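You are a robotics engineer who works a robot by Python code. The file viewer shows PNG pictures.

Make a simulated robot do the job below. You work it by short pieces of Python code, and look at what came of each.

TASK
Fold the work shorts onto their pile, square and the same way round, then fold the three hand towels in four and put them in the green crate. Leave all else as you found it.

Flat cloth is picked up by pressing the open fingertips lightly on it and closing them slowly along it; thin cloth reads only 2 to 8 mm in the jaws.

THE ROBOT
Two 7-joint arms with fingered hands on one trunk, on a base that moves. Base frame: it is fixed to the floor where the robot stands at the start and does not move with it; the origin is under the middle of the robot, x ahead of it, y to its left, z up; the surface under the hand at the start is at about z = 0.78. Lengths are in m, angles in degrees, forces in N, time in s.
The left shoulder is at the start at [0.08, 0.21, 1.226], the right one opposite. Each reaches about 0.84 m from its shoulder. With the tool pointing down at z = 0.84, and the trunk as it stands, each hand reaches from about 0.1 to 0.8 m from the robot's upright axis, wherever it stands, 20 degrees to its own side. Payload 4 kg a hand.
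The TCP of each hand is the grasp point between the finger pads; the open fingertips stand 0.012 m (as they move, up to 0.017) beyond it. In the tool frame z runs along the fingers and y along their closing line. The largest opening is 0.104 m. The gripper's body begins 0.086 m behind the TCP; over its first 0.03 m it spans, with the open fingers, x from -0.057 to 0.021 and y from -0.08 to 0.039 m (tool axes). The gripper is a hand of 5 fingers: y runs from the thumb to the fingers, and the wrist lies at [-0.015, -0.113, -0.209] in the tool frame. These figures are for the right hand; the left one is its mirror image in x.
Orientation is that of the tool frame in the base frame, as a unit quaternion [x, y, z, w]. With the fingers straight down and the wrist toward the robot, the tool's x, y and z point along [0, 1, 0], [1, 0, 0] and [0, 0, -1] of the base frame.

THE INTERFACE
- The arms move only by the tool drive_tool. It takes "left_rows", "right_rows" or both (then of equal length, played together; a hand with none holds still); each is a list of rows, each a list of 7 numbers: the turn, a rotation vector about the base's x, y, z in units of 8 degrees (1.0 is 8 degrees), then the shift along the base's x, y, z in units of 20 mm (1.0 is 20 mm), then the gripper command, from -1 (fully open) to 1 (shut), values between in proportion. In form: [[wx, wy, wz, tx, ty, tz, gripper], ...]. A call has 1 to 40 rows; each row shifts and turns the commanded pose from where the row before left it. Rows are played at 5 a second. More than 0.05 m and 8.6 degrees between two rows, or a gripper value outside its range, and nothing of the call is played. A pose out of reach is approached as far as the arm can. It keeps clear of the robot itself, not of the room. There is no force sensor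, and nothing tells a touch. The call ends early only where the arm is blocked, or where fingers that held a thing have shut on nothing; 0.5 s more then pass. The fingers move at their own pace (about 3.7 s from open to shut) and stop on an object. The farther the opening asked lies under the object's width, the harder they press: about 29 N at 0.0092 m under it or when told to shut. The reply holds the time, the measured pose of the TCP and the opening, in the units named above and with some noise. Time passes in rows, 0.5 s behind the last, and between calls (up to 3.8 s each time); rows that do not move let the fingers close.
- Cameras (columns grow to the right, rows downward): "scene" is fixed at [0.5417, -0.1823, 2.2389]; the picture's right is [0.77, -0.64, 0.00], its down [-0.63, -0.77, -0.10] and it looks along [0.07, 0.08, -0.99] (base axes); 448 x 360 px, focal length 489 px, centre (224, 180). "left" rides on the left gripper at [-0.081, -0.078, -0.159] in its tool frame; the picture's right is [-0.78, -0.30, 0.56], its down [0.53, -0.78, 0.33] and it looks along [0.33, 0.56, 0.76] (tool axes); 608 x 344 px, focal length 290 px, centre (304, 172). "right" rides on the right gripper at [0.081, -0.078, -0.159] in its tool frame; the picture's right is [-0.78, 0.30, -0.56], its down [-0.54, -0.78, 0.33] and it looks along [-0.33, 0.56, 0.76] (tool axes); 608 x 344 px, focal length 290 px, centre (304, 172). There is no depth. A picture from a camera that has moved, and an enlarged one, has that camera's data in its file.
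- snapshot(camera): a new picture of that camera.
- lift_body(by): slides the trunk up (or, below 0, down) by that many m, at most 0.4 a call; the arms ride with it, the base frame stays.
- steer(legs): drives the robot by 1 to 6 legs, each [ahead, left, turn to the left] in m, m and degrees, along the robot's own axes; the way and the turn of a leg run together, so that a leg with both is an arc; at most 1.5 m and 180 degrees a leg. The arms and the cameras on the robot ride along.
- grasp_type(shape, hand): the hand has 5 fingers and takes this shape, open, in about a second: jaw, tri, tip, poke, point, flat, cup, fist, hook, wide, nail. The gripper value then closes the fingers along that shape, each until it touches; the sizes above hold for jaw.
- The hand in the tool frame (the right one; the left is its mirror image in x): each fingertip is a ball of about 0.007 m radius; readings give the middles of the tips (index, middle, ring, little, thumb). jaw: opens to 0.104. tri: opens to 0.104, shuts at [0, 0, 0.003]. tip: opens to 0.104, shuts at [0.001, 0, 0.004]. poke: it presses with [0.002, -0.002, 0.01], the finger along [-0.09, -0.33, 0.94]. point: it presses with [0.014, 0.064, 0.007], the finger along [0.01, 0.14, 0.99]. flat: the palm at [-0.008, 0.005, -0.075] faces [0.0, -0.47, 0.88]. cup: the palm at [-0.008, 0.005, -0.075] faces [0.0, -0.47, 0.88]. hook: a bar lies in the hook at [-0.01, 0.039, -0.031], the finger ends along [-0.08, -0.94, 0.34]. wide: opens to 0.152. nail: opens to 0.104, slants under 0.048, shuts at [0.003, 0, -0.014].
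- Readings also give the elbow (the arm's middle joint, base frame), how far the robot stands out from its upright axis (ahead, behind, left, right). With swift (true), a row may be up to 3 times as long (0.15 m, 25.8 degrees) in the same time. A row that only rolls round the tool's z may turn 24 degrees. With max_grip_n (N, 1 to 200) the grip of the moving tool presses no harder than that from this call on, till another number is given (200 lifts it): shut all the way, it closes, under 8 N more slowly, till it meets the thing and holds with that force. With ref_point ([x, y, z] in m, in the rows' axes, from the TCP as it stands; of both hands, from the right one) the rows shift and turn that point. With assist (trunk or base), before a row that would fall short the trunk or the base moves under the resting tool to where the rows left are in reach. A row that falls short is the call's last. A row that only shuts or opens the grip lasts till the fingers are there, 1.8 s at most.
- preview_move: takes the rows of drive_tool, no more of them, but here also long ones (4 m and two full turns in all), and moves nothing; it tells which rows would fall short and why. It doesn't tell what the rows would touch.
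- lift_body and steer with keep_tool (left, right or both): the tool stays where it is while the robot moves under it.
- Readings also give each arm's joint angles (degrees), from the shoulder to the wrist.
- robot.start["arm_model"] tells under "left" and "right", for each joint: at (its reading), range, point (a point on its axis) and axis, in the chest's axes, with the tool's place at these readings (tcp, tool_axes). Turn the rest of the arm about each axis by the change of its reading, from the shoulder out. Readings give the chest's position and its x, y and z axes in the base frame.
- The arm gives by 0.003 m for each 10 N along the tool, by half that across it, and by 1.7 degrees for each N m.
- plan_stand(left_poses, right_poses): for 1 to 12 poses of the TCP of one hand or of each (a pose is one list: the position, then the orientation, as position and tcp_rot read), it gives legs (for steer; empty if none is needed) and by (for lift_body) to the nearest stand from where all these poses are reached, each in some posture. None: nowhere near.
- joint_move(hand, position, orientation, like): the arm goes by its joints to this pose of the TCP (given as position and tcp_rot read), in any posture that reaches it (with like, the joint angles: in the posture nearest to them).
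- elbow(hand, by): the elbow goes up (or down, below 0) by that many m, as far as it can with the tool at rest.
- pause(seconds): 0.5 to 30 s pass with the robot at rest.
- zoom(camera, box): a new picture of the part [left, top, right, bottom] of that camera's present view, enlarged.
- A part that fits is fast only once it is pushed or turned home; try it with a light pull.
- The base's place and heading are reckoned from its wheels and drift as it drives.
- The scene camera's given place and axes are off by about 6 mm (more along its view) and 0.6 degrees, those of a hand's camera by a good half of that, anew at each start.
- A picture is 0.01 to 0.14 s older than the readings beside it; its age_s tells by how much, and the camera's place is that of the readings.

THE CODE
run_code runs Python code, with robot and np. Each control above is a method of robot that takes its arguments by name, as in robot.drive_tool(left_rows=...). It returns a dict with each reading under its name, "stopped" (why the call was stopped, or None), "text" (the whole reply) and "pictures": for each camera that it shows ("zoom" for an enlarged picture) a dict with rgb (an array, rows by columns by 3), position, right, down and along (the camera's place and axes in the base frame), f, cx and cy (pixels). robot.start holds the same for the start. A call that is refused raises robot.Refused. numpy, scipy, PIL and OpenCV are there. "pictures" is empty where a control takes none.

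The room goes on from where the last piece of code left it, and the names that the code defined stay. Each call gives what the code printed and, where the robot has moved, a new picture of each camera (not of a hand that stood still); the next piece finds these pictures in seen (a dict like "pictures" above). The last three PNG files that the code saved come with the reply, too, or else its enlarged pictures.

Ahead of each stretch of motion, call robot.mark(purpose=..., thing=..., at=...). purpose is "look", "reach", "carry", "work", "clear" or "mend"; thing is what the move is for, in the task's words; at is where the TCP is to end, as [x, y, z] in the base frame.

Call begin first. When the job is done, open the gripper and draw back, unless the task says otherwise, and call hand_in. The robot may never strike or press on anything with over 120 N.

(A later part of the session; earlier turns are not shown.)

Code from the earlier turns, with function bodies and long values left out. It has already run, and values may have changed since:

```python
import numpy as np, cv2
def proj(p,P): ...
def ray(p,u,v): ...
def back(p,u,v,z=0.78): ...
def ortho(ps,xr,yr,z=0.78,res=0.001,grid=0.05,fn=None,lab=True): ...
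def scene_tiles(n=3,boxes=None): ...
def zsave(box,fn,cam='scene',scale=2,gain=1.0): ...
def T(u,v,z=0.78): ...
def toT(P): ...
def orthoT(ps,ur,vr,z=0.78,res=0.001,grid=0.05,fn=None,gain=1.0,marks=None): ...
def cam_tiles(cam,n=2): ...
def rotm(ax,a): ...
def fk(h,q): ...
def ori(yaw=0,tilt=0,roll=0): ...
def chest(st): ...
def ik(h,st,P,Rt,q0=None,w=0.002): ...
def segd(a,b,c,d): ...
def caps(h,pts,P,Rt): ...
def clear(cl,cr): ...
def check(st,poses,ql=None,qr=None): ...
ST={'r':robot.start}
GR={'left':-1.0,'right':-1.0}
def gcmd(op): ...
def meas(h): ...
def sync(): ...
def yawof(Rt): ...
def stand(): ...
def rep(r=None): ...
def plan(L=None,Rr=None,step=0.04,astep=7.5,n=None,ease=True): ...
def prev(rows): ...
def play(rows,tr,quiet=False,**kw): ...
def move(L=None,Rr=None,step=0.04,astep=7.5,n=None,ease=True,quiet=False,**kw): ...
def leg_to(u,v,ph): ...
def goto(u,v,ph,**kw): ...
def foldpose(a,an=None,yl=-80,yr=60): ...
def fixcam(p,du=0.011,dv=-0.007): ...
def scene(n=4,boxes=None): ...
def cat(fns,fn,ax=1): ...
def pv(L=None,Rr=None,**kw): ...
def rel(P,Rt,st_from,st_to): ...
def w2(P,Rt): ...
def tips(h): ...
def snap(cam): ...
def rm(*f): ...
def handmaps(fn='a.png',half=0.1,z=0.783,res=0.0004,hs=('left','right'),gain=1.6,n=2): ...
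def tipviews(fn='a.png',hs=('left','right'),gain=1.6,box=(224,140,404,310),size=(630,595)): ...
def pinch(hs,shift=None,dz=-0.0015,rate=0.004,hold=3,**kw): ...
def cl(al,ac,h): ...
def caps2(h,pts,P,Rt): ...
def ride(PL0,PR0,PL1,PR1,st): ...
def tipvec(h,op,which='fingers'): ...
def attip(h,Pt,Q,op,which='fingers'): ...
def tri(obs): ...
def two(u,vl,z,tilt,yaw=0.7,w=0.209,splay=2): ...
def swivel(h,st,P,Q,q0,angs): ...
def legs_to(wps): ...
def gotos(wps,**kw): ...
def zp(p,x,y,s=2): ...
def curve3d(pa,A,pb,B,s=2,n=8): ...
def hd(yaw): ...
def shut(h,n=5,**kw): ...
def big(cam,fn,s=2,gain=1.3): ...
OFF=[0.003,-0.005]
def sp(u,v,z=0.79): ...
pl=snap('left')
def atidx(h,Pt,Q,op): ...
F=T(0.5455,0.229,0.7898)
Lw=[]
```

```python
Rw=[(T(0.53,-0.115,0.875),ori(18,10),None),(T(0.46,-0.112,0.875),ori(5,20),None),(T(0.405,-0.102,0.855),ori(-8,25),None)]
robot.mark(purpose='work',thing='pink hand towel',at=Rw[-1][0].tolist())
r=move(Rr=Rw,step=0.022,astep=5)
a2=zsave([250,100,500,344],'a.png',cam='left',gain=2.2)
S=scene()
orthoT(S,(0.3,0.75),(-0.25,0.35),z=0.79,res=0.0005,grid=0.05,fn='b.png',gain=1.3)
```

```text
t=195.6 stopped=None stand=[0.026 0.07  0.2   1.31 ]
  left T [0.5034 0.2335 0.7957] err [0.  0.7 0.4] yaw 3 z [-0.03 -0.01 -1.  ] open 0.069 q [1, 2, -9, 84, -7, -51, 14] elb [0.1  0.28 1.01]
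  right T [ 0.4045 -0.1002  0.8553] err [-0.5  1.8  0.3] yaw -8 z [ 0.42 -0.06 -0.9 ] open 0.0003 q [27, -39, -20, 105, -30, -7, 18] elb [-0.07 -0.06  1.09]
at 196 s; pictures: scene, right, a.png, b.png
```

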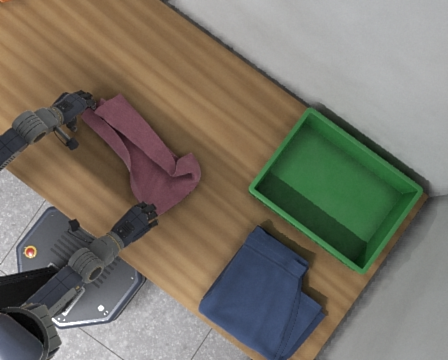

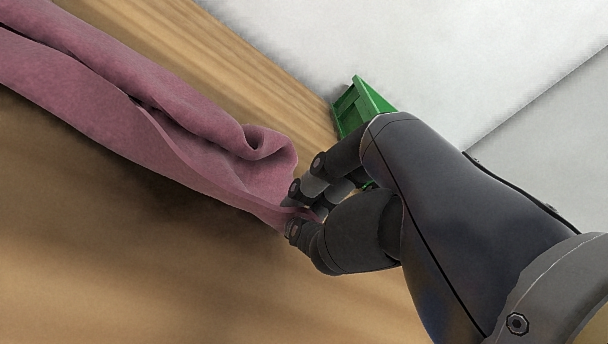

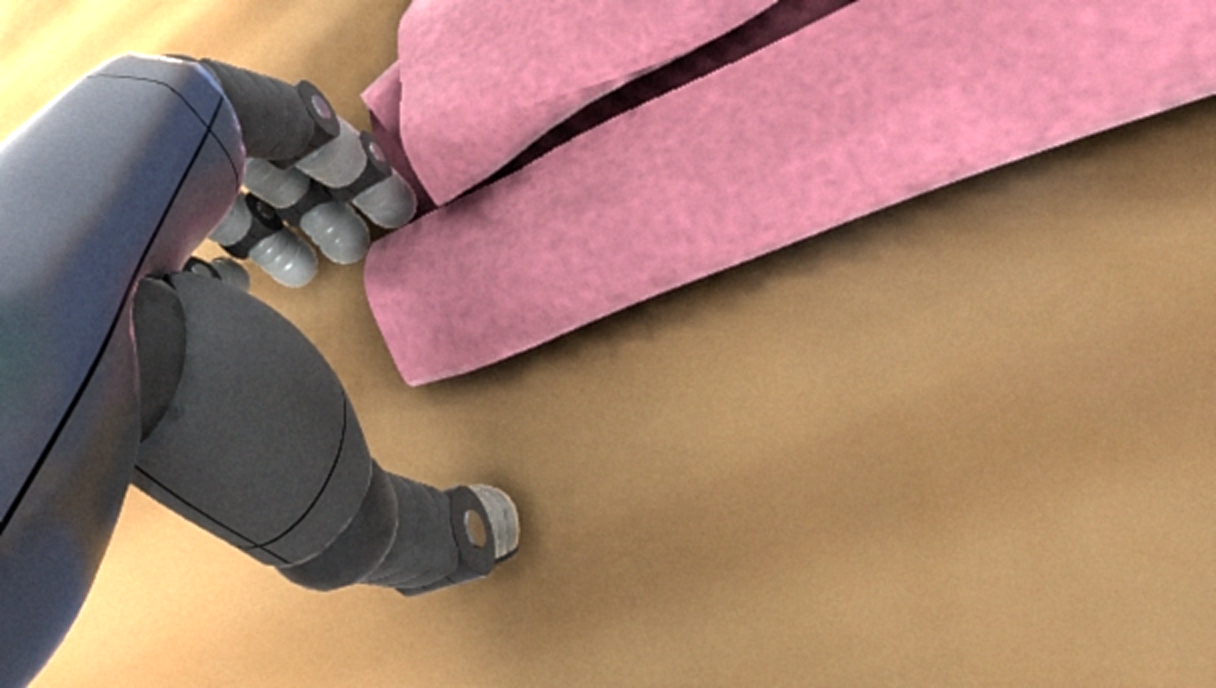

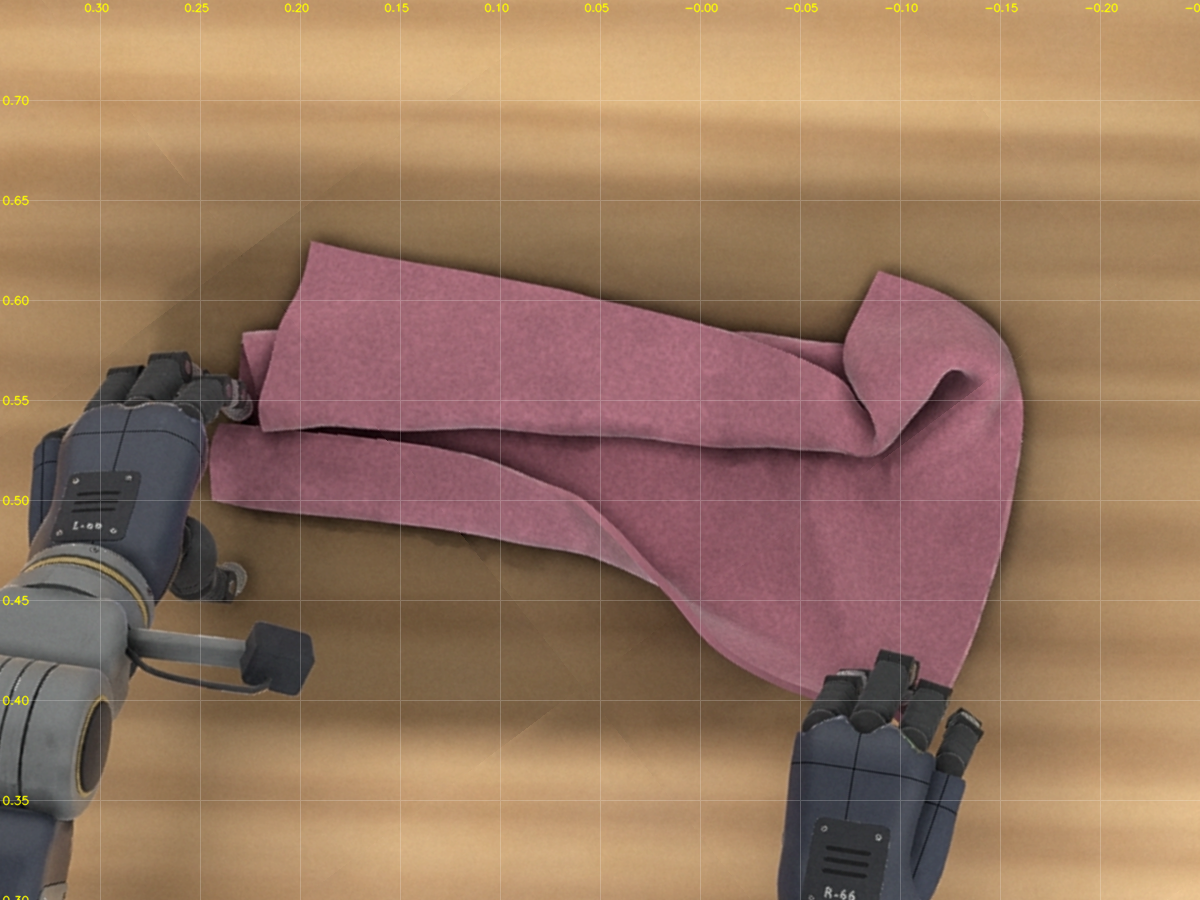

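```python
pr=zsave([40,40,300,240],'a.png',cam='right',gain=1.6)
ps=fixcam(snap('scene'),*OFF)
def spl(pts,z=0.79): return [tuple(2*np.array(sp(*x,z)[1:])) for x in pts]
E=[(0.531,0.15),(0.523,0.11),(0.504,0.063),(0.48,0.04),(0.455,0.015),(0.43,-0.005),(0.41,-0.03),(0.402,-0.055)]
print(toT(pr['position']))
```

```text
[ 2.77996371e-01 -2.59964687e-04  9.64300000e-01]
at 196 s; pictures: a.png
```

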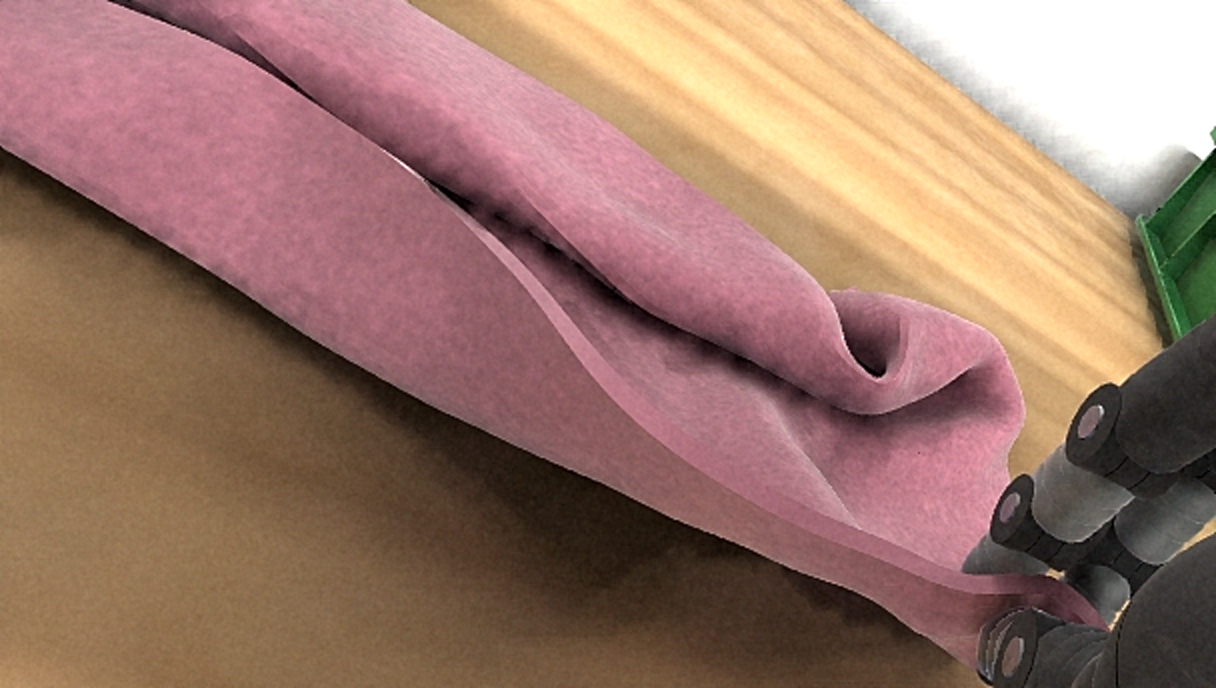

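```python
_=curve3d(pr,[(110,0),(230,50),(400,165),(500,255),(560,325),(640,420),(750,495),(950,578)],ps,spl(E),n=12)
robot.mark(purpose='reach',thing='pink hand towel',at=T(0.475,0.035,0.81).tolist())
r=move(L=[(T(0.50,0.225,0.83),ori(0,0),None),(T(0.478,0.10,0.885),ori(-20,0),None)],step=0.03,quiet=True)
r=robot.grasp_type(shape='tip',hand='left'); ST['r']=r; GR['left']=-1.0; rep(); print(r['left_fingertips'])
```

```text
[0.522 0.105 0.8  ] 0.0002
[0.515 0.086 0.808] 0.0002
[0.509 0.069 0.812] 0.0003
[0.498 0.05  0.817] 0.0001
[0.48  0.031 0.826] 0.0002
[0.464 0.013 0.832] 0.0002
[ 0.447 -0.002  0.836] 0.0001
[ 0.431 -0.017  0.84 ] 0.0003
[ 0.42  -0.031  0.844] 0.0002
[ 0.412 -0.046  0.849] 0.0002
[ 0.407 -0.061  0.854] 0.0003
[ 0.403 -0.071  0.862] 0.0047
t=198.5 stopped=None stand=[0.026 0.07  0.2   1.31 ]
  left T [0.4784 0.1004 0.8848] err [ 0.4  0.4 -0.2] yaw -20 z [ 0.  0. -1.] open 0.0979 q [-9, 5, -18, 97, -3, -66, 7] elb [0.12 0.29 1.01]
  right T [ 0.4047 -0.1006  0.8553] err [-0.3  1.4  0.3] yaw -8 z [ 0.42 -0.06 -0.91] open 0.0003 q [27, -39, -20, 105, -30, -7, 18] elb [-0.07 -0.06  1.09]
[[-0.0001, 0.0584, 0.0018], [0.0085, -0.0047, -0.045], [0.0254, -0.0078, -0.0515], [0.0371, -0.0086, -0.0585], [-0.0003, -0.0595, 0.0011]]
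at 199 s; pictures: scene, left
```

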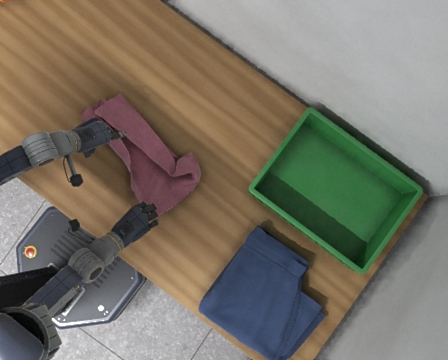

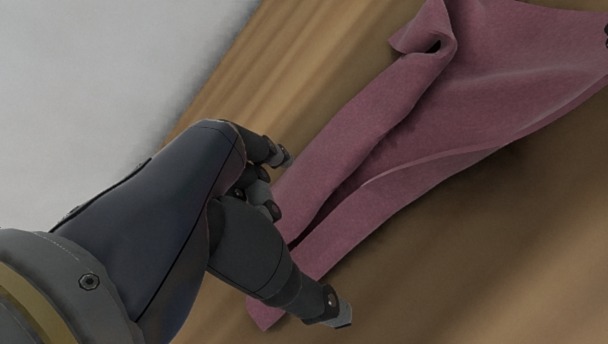

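```python
r=move(L=[(T(0.472,0.03,0.872),ori(-38,0),gcmd(0.05)),(T(0.467,0.022,0.85),ori(-42,0),gcmd(0.03))],n=14,quiet=True)
robot.mark(purpose='work',thing='pink hand towel',at=T(0.505,0.22,0.805).tolist())
r=move(L=[(T(0.466,0.023,0.808),ori(-42,0),gcmd(0.026)),(T(0.478,0.05,0.803),ori(-28,0),gcmd(0.016)),(T(0.487,0.09,0.802),ori(-15,0),gcmd(0.0135)),(T(0.495,0.15,0.802),ori(-8,0),None)],step=0.012,astep=5)
print(tips('left'))
a2=zsave([230,120,430,320],'a.png',cam='left',gain=2.2)
S=scene()
orthoT(S,(0.3,0.75),(-0.25,0.35),z=0.79,res=0.0005,grid=0.05,fn='b.png',gain=1.3)
```

```text
t=205.7 stopped=None stand=[0.026 0.07  0.2   1.31 ]
  left T [0.4954 0.1506 0.8024] err [0.4 0.6 0.4] yaw -8 z [ 0.   -0.01 -1.  ] open 0.0109 q [-7, 2, -13, 84, -9, -50, 16] elb [0.1  0.29 1.01]
  right T [ 0.4047 -0.1006  0.8553] err [-0.3  1.4  0.3] yaw -8 z [ 0.42 -0.06 -0.91] open 0.0003 q [27, -39, -20, 105, -30, -7, 18] elb [-0.07 -0.06  1.09]
[[0.51028402 0.14771364 0.79764296]
 [0.49253887 0.16024781 0.85043704]
 [0.49181437 0.17725798 0.85693237]
 [0.49242039 0.18802157 0.86406804]
 [0.4807346  0.15305083 0.80025942]]
at 206 s; pictures: scene, left, a.png, b.png
```

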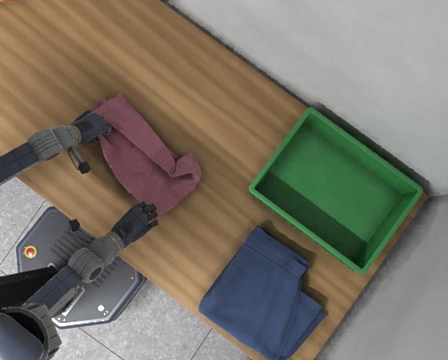

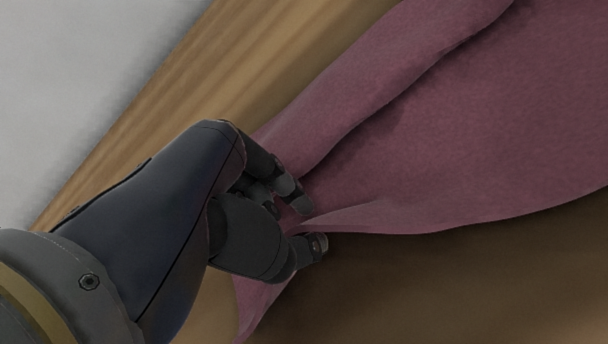

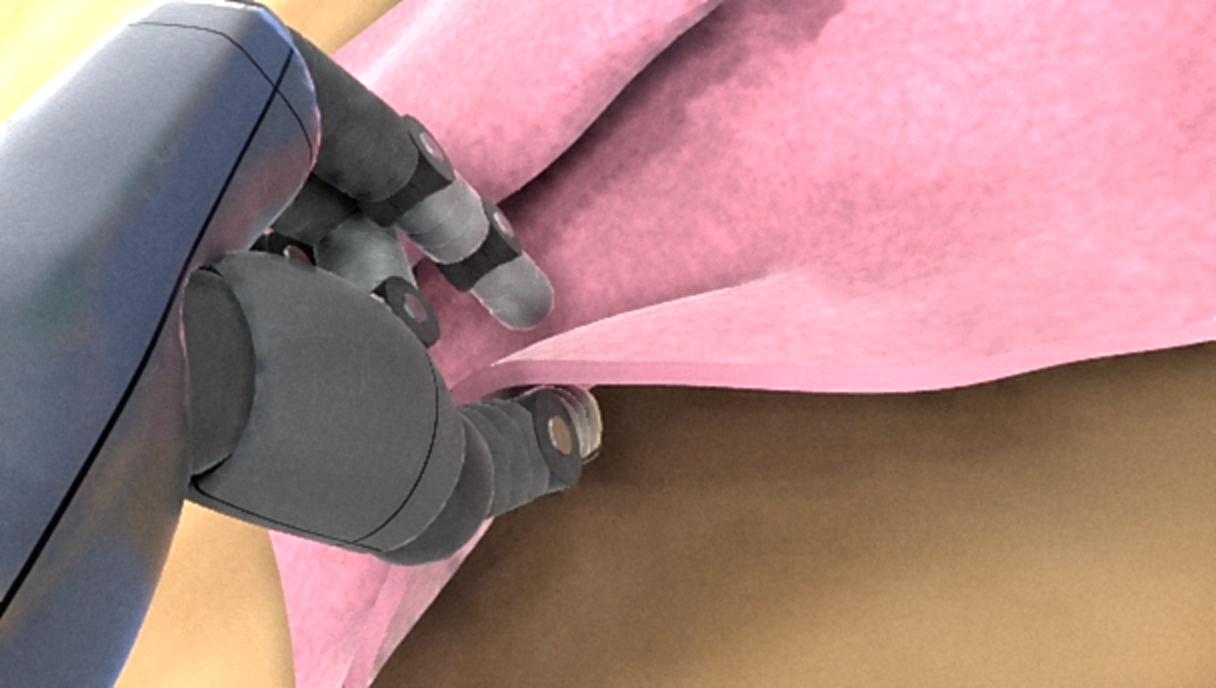

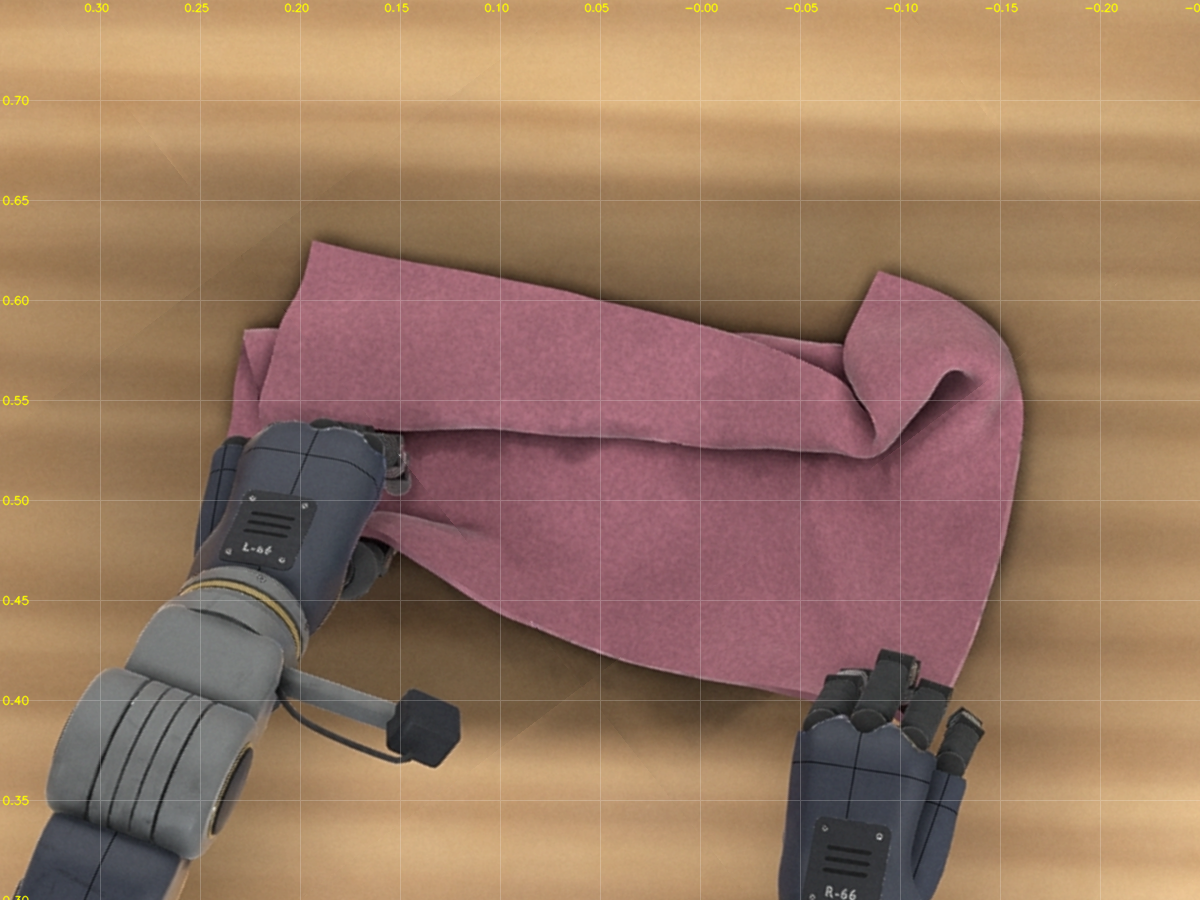

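```python
pl=snap('left')
for x in [(235,343),(247,343),(233,280),(275,290),(283,237)]:
    print(x,[np.round(toT(back(pl,*x,z)),3) for z in (0.784,0.80,0.815)])
zsave([200,230,330,344],'a.png',cam='left',gain=2.2)
zsave([0,0,200,130],'b.png',cam='right',gain=1.6)
```

```text
(235, 343) [array([0.467, 0.251, 0.784]), array([0.462, 0.235, 0.8  ]), array([0.457, 0.221, 0.815])]
(247, 343) [array([0.462, 0.24 , 0.784]), array([0.457, 0.225, 0.8  ]), array([0.453, 0.212, 0.815])]
(233, 280) [array([0.51 , 0.237, 0.784]), array([0.5  , 0.222, 0.8  ]), array([0.492, 0.209, 0.815])]
(275, 290) [array([0.481, 0.202, 0.784]), array([0.475, 0.191, 0.8  ]), array([0.468, 0.181, 0.815])]
(283, 237) [array([0.511, 0.179, 0.784]), array([0.502, 0.17 , 0.8  ]), array([0.493, 0.162, 0.815])]
at 206 s; pictures: a.png, b.png
```

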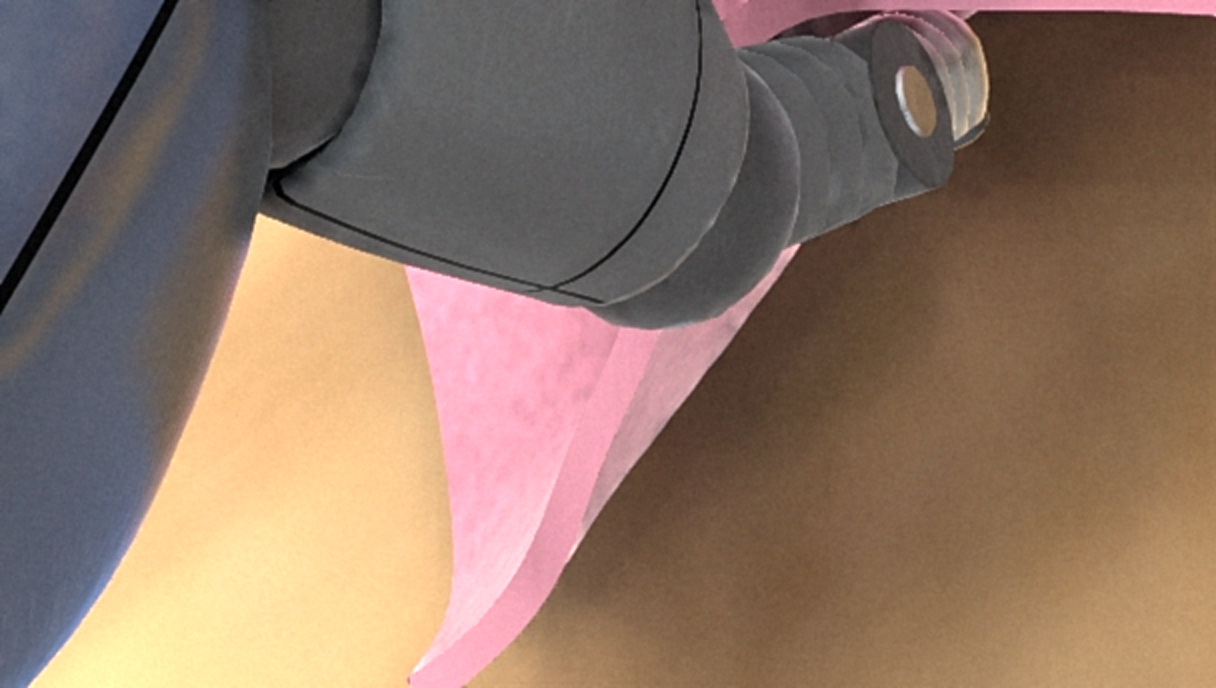

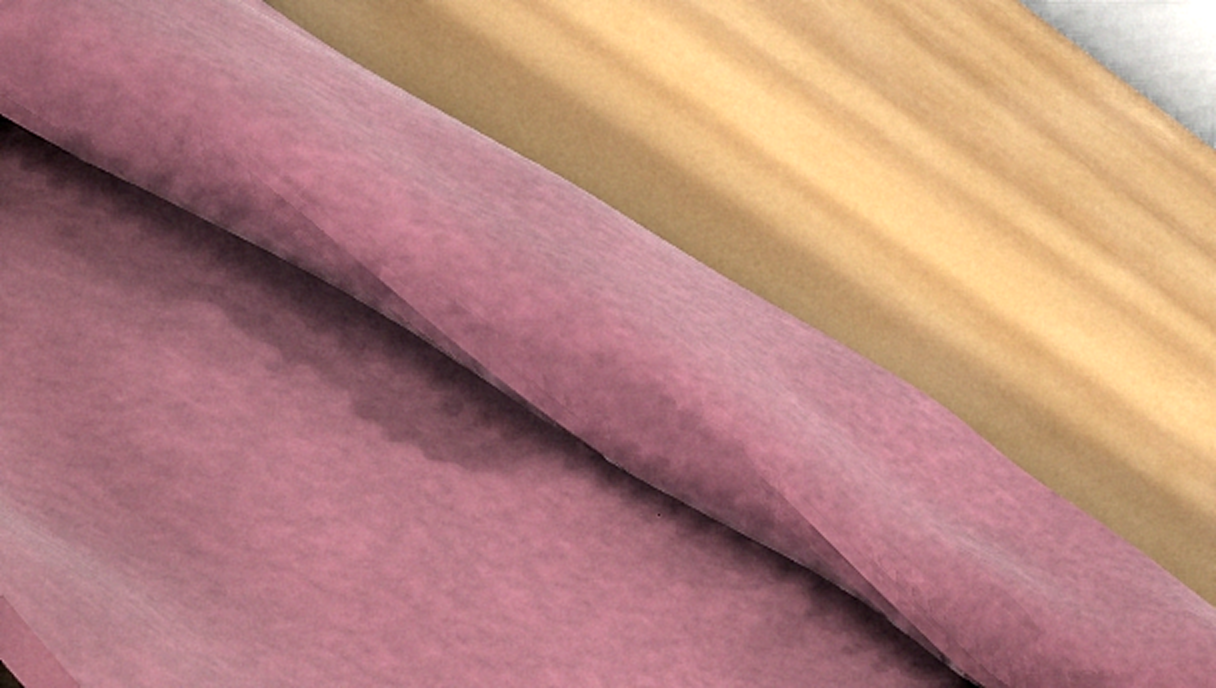

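```python
r=move(L=[(T(0.490,0.211,0.804),ori(-3,0),None)],step=0.012,astep=5)
print(tips('left')[[0,4]])
a2=zsave([230,160,380,320],'a.png',cam='left',gain=2.2)
sa=fixcam(zsave([65,90,125,138],'b.png',gain=1.6),*OFF)
```

```text
t=207.6 stopped=None stand=[0.026 0.07  0.2   1.31 ]
  left T [0.4904 0.2115 0.8039] err [ 0.4  0.5 -0.1] yaw -3 z [ 0. -0. -1.] open 0.0109 q [-2, -2, -8, 88, -5, -50, 9] elb [0.08 0.28 1.01]
  right T [ 0.4046 -0.1005  0.8553] err [-0.4  1.5  0.3] yaw -8 z [ 0.42 -0.06 -0.91] open 0.0003 q [27, -39, -20, 105, -30, -7, 18] elb [-0.07 -0.06  1.09]
[[0.50545247 0.20995109 0.79914088]
 [0.47554473 0.21262772 0.80176061]]
at 208 s; pictures: scene, left, a.png, b.png
```

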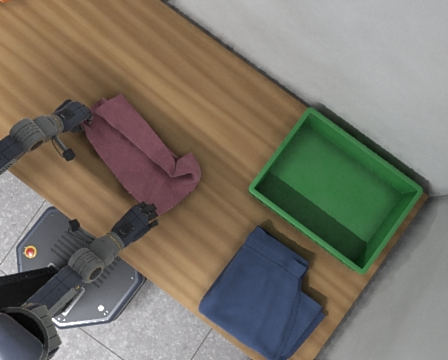

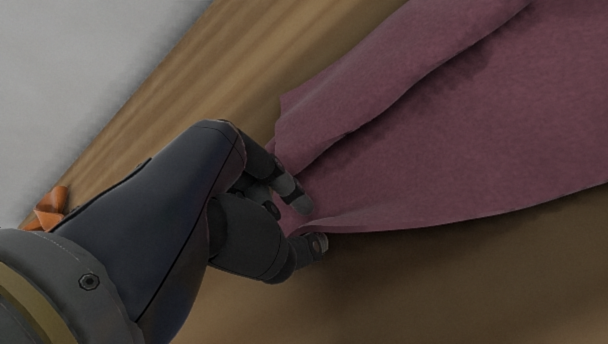

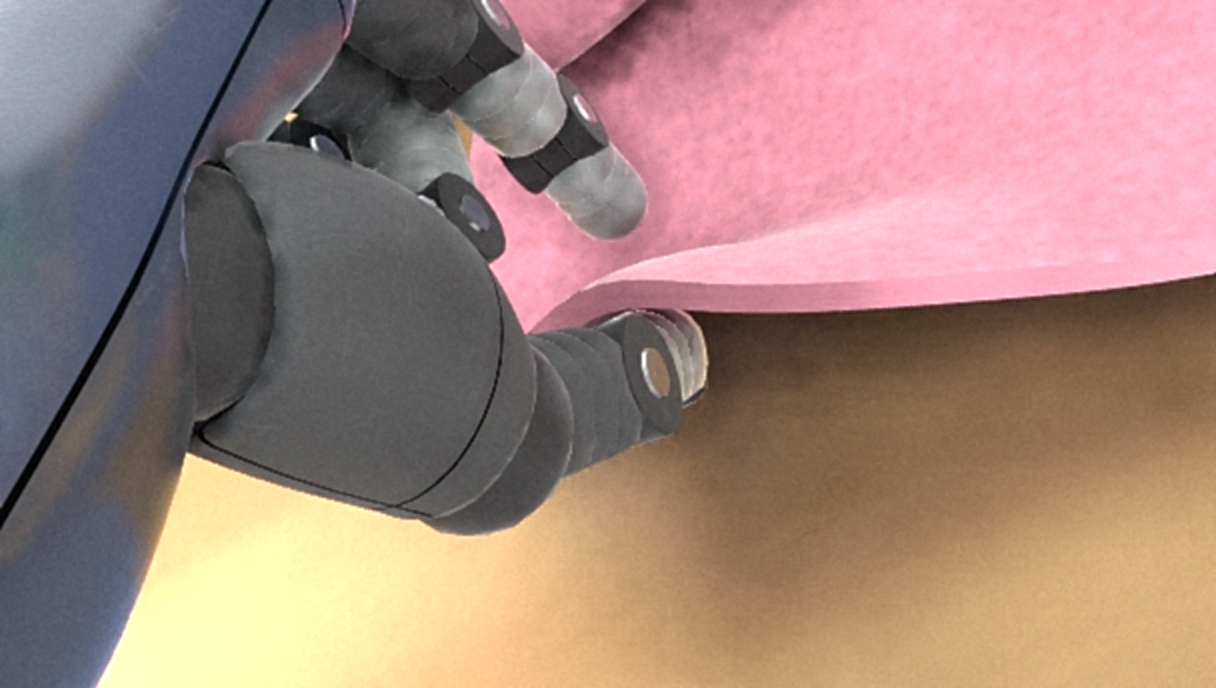

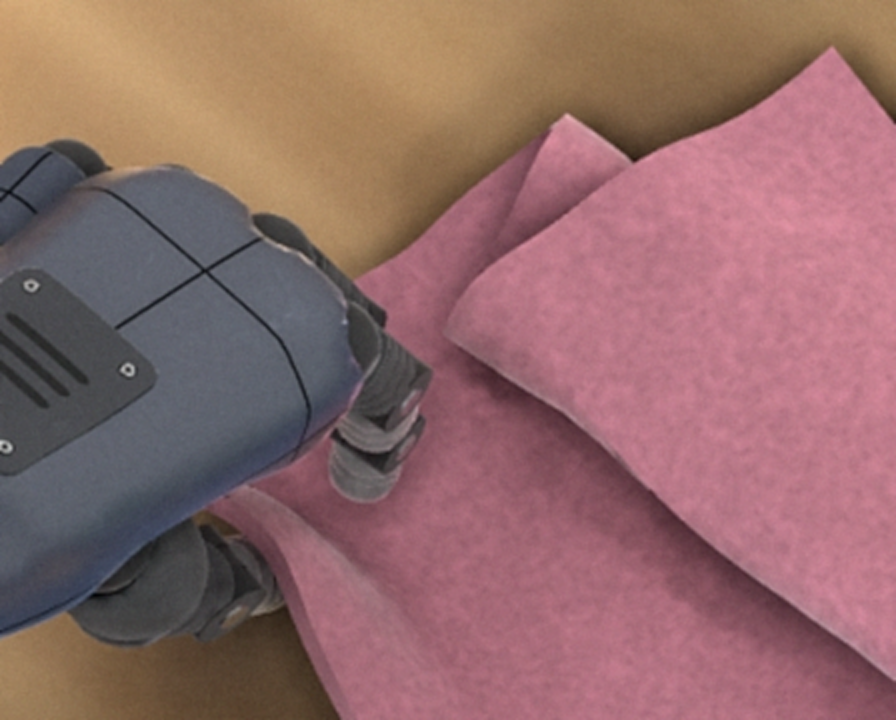

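```python
r=move(L=[(T(0.481,0.218,0.804),ori(-3,0),1.0)],n=3,ease=False,quiet=True,max_grip_n=20)
r=shut('left',1)
print(tips('left')[[0,4]])
a2=zsave([230,160,380,320],'a.png',cam='left',gain=2.2)
```

```text
t=209.4 stopped=None stand=[0.026 0.07  0.2   1.31 ]
  left T [0.4814 0.2186 0.8046] err [0.4 0.6 0.6] yaw -3 z [ 0. -0. -1.] open 0.0 q [-2, -4, -7, 90, -4, -50, 7] elb [0.07 0.28 1.01]
  right T [ 0.4046 -0.1005  0.8553] err [-0.4  1.5  0.3] yaw -8 z [ 0.42 -0.06 -0.91] open 0.0003 q [27, -39, -20, 105, -30, -7, 18] elb [-0.07 -0.06  1.09]
[[0.48591834 0.21666609 0.80081704]
 [0.47301395 0.2188451  0.80107912]]
at 209 s; pictures: scene, left, a.png
```

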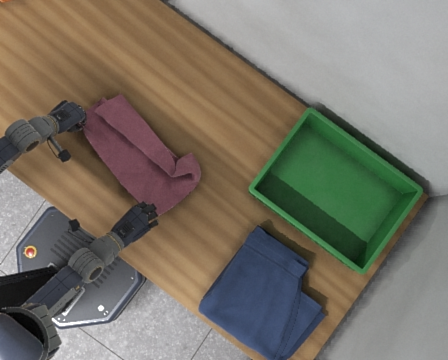

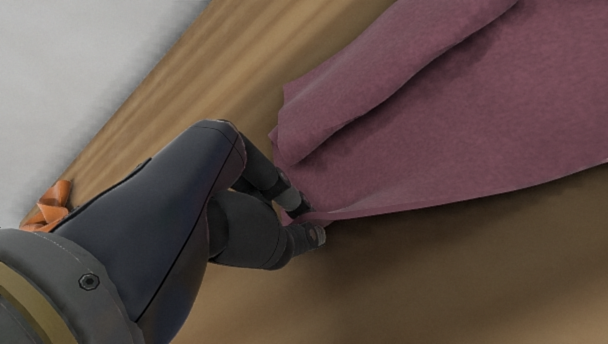

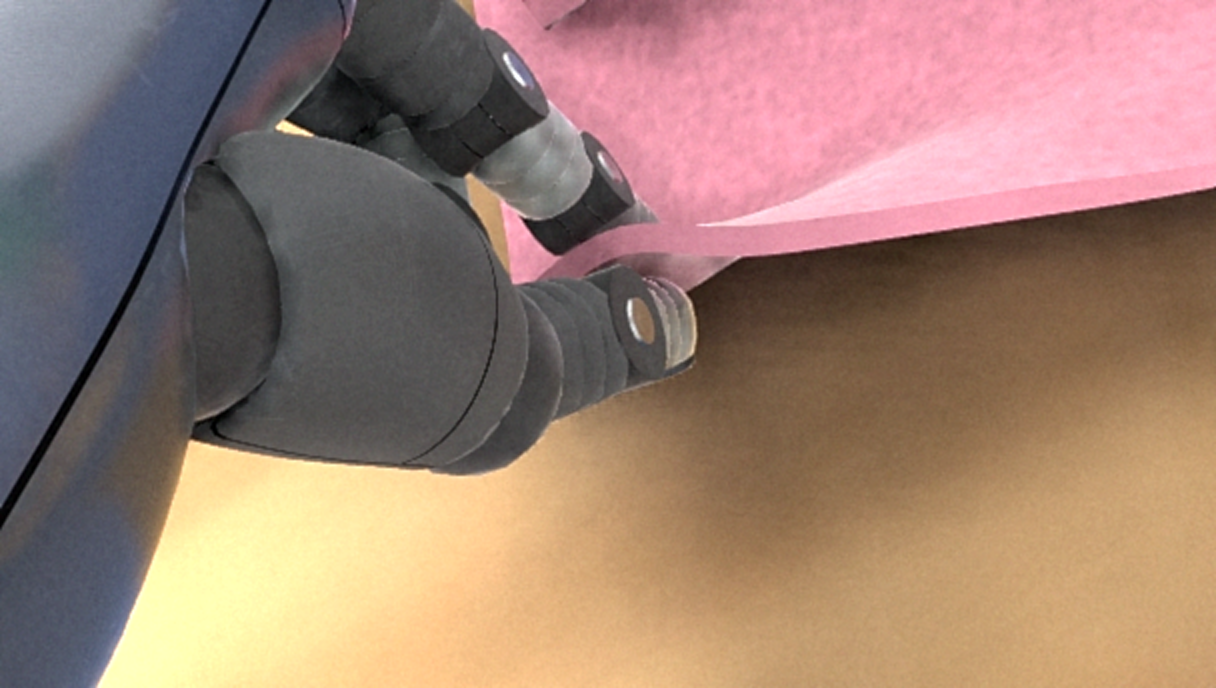

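```python
def pair(u,z,tilt,vc=0.06,w=0.345,yaw=0,splay=0):
    a=np.radians(yaw); c=T(u,vc,z); d=hd(yaw+90)*w/2
    return (c+d,ori(yaw-splay,tilt),None),(c-d,ori(yaw+splay,tilt),None)
def both(wp,**kw): return move([a[0] for a in wp],[a[1] for a in wp],**kw)
def pboth(wp,**kw): return 'every row' in pv([a[0] for a in wp],[a[1] for a in wp],**kw)['text']
wp=[pair(0.48,0.92,8,w=0.335,yaw=-6),pair(0.56,1.05,8,w=0.343),pair(0.66,1.12,8)]
robot.mark(purpose='work',thing='pink hand towel',at=wp[-1][1][0].tolist())
if pboth(wp): r=both(wp,step=0.035,astep=5)
```

```text
13 rows: every row is in reach
t=212.7 stopped=None stand=[0.026 0.07  0.2   1.31 ]
  left T [0.6605 0.2327 1.1205] err [0.5 0.2 0.5] yaw -0 z [ 0.14 -0.   -0.99] open 0.0 q [0, 47, -7, 87, 0, -89, 6] elb [0.32 0.28 1.09]
  right T [ 0.6601 -0.111   1.12  ] err [0.1 1.5 0. ] yaw 0 z [ 0.14  0.   -0.99] open 0.0003 q [11, 48, -18, 88, 8, -89, 11] elb [ 0.32 -0.18  1.1 ]
at 213 s; pictures: scene, right, left
```

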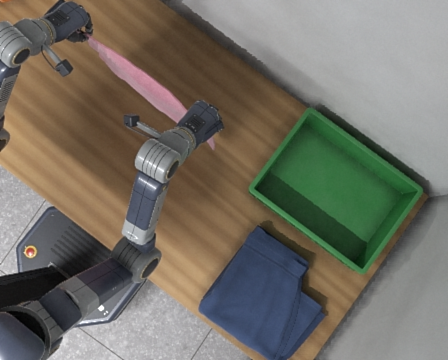

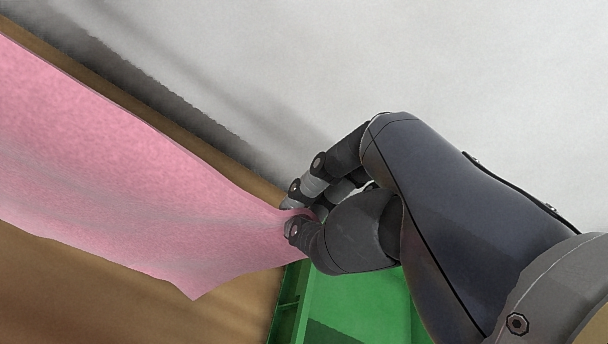

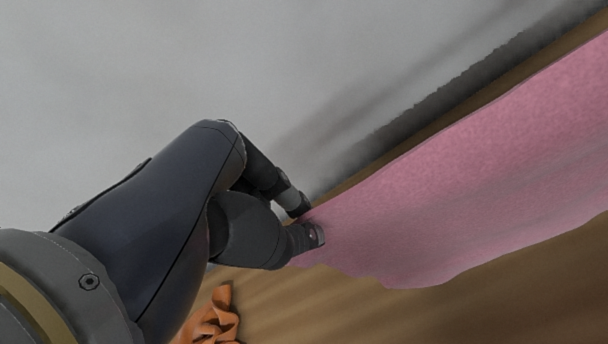

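```python
pr=snap('right'); pl=snap('left'); ps=fixcam(snap('scene'),*OFF)
print(tri([(pr,193.5,301),(ps,214.5,150)]))
zsave([70,20,230,160],'a.png',gain=1.2)
zsave([260,130,608,330],'b.png',cam='left',gain=1.6)
```

```text
(array([ 0.66126597, -0.14202588,  0.81987357]), [0.0023, 0.0023])
at 217 s; pictures: a.png, b.png
```

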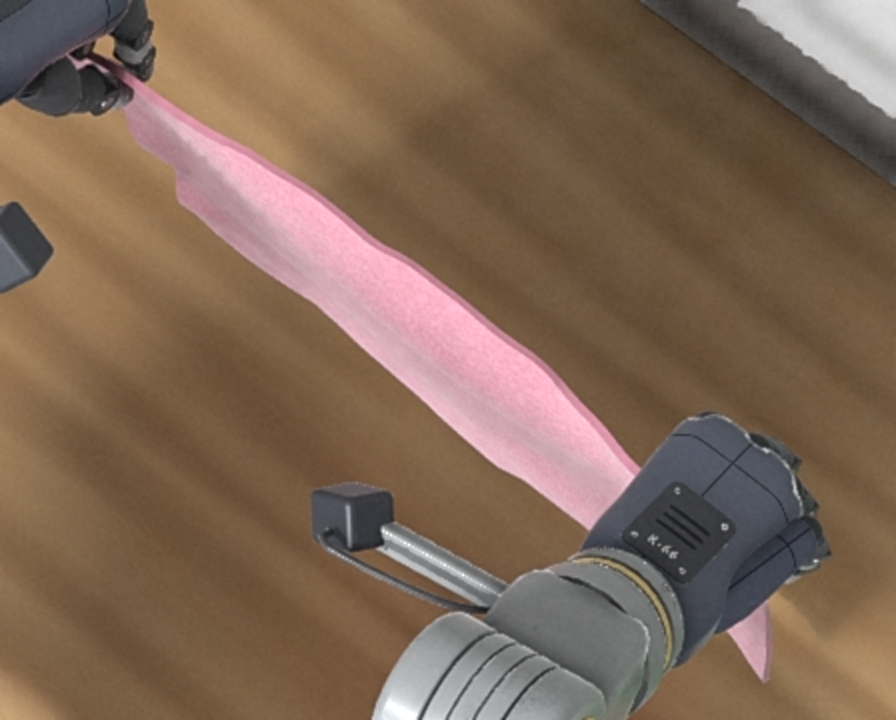

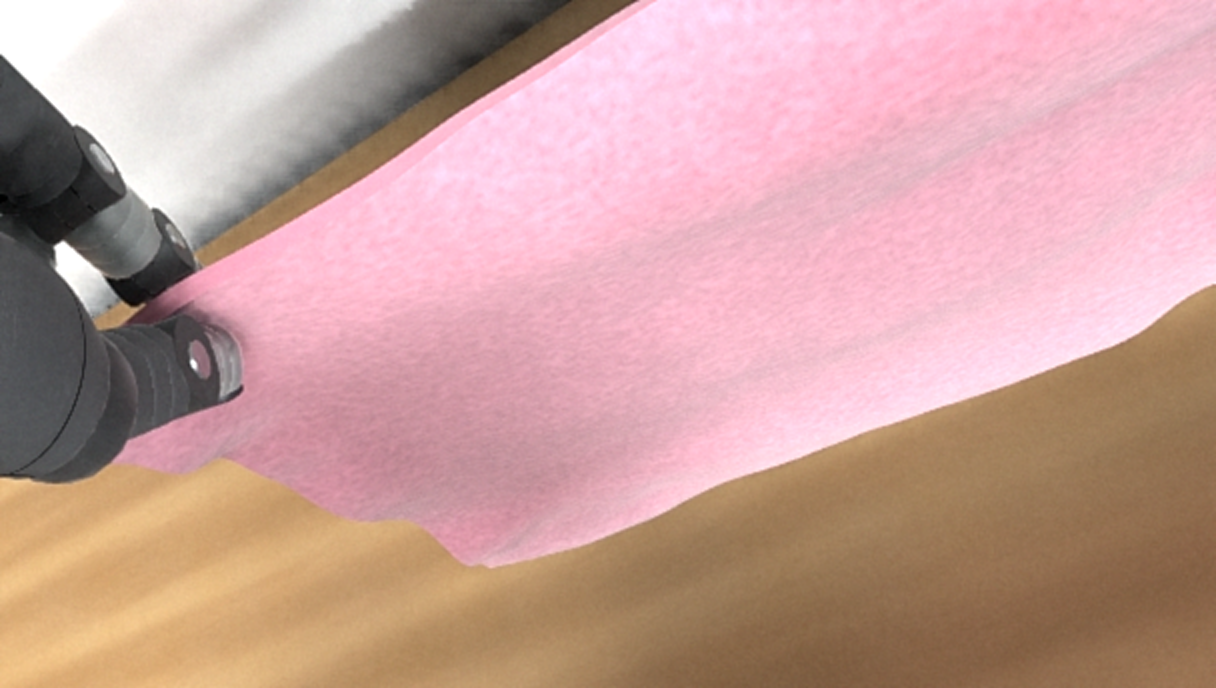

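```python
wp=[pair(0.655,1.082,4,w=0.35),pair(0.56,1.05,0,w=0.35),pair(0.46,0.98,0,w=0.35),pair(0.35,0.885,0,w=0.35)]
robot.mark(purpose='work',thing='pink hand towel',at=wp[-1][1][0].tolist())
if pboth(wp): r=both(wp,step=0.032,astep=5)
S=scene()
orthoT(S,(0.25,0.75),(-0.25,0.35),z=0.784,res=0.0005,grid=0.05,fn='b.png',gain=1.2)
```

```text
13 rows: every row is in reach
t=220.7 stopped=None stand=[0.026 0.07  0.2   1.31 ]
  left T [0.3492 0.2358 0.8856] err [-0.8  0.8  0.6] yaw 0 z [ 0.  0. -1.] open 0.0 q [-1, -31, -8, 123, -9, -56, 9] elb [-0.06  0.28  1.06]
  right T [ 0.3494 -0.1132  0.8857] err [-0.6  1.8  0.7] yaw 0 z [-0.  0. -1.] open 0.0003 q [19, -33, -13, 123, -1, -55, -10] elb [-0.06 -0.09  1.07]
at 221 s; pictures: scene, right, left, b.png
```

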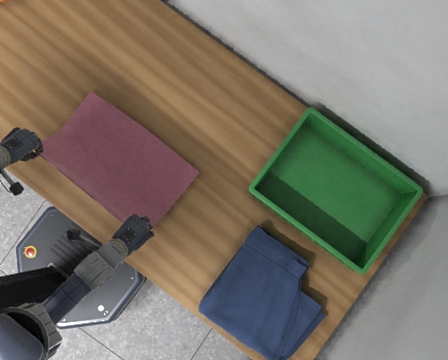

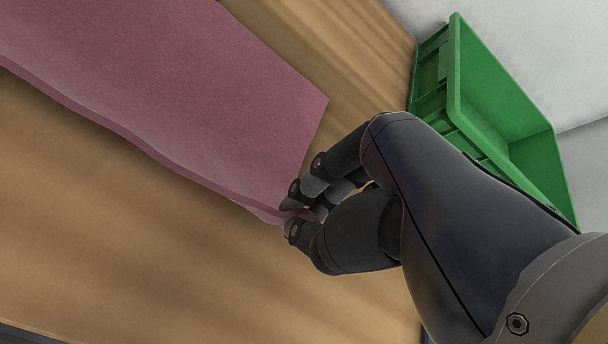

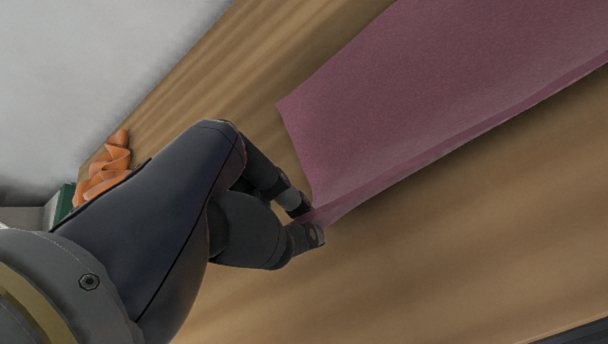

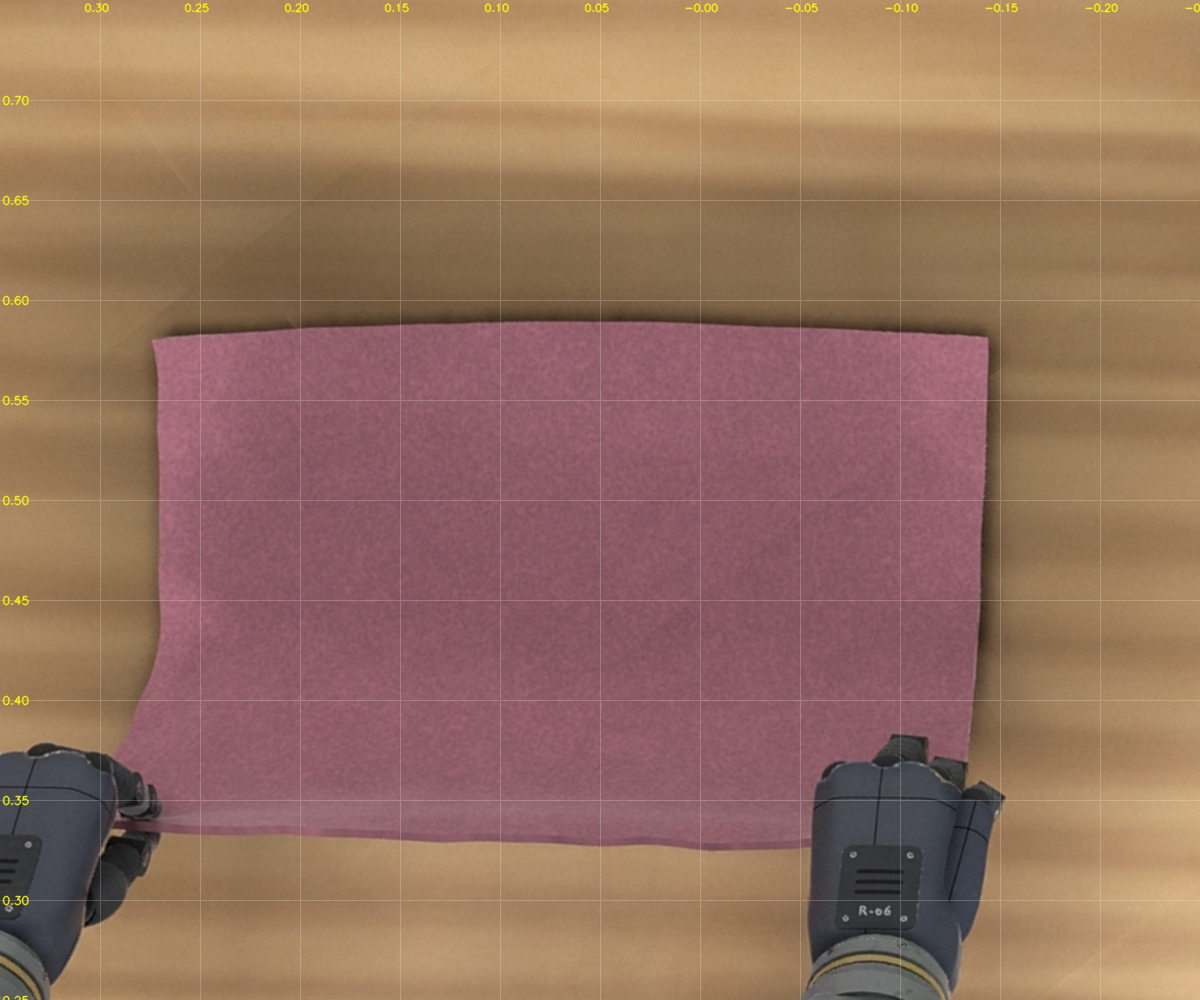

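```python
def pair2(uL,uR,z,tilt,vL,vR,g=None): return (T(uL,vL,z),ori(0,tilt),g),(T(uR,vR,z),ori(0,tilt),g)
vL,vR=0.2365,-0.115
wp=[pair2(0.42,0.422,0.905,-6,vL,vR),pair2(0.488,0.493,0.885,-16,vL,vR),pair2(0.535,0.543,0.84,-26,vL,vR),pair2(0.559,0.568,0.809,-31,vL,vR)]
robot.mark(purpose='work',thing='pink hand towel',at=wp[-1][1][0].tolist())
if pboth(wp): r=both(wp,step=0.028,astep=5)
S=scene()
orthoT(S,(0.25,0.75),(-0.25,0.35),z=0.79,res=0.0005,grid=0.05,fn='b.png',gain=1.2)
tipviews(box=(224,130,424,330),size=(630,630))
```

```text
9 rows: every row is in reach
t=223.6 stopped=None stand=[0.026 0.07  0.2   1.31 ]
  left T [0.5584 0.2374 0.8095] err [-0.6  0.9  0.5] yaw -0 z [-0.52  0.   -0.86] open 0.0 q [-1, 36, -6, 50, 3, -79, 5] elb [0.27 0.28 1.06]
  right T [ 0.5675 -0.1133  0.8097] err [-0.5  1.7  0.7] yaw 0 z [-0.52 -0.   -0.85] open 0.0003 q [8, 38, -21, 47, 12, -78, 7] elb [ 0.28 -0.17  1.06]
at 224 s; pictures: scene, right, left, b.png, a.png
```

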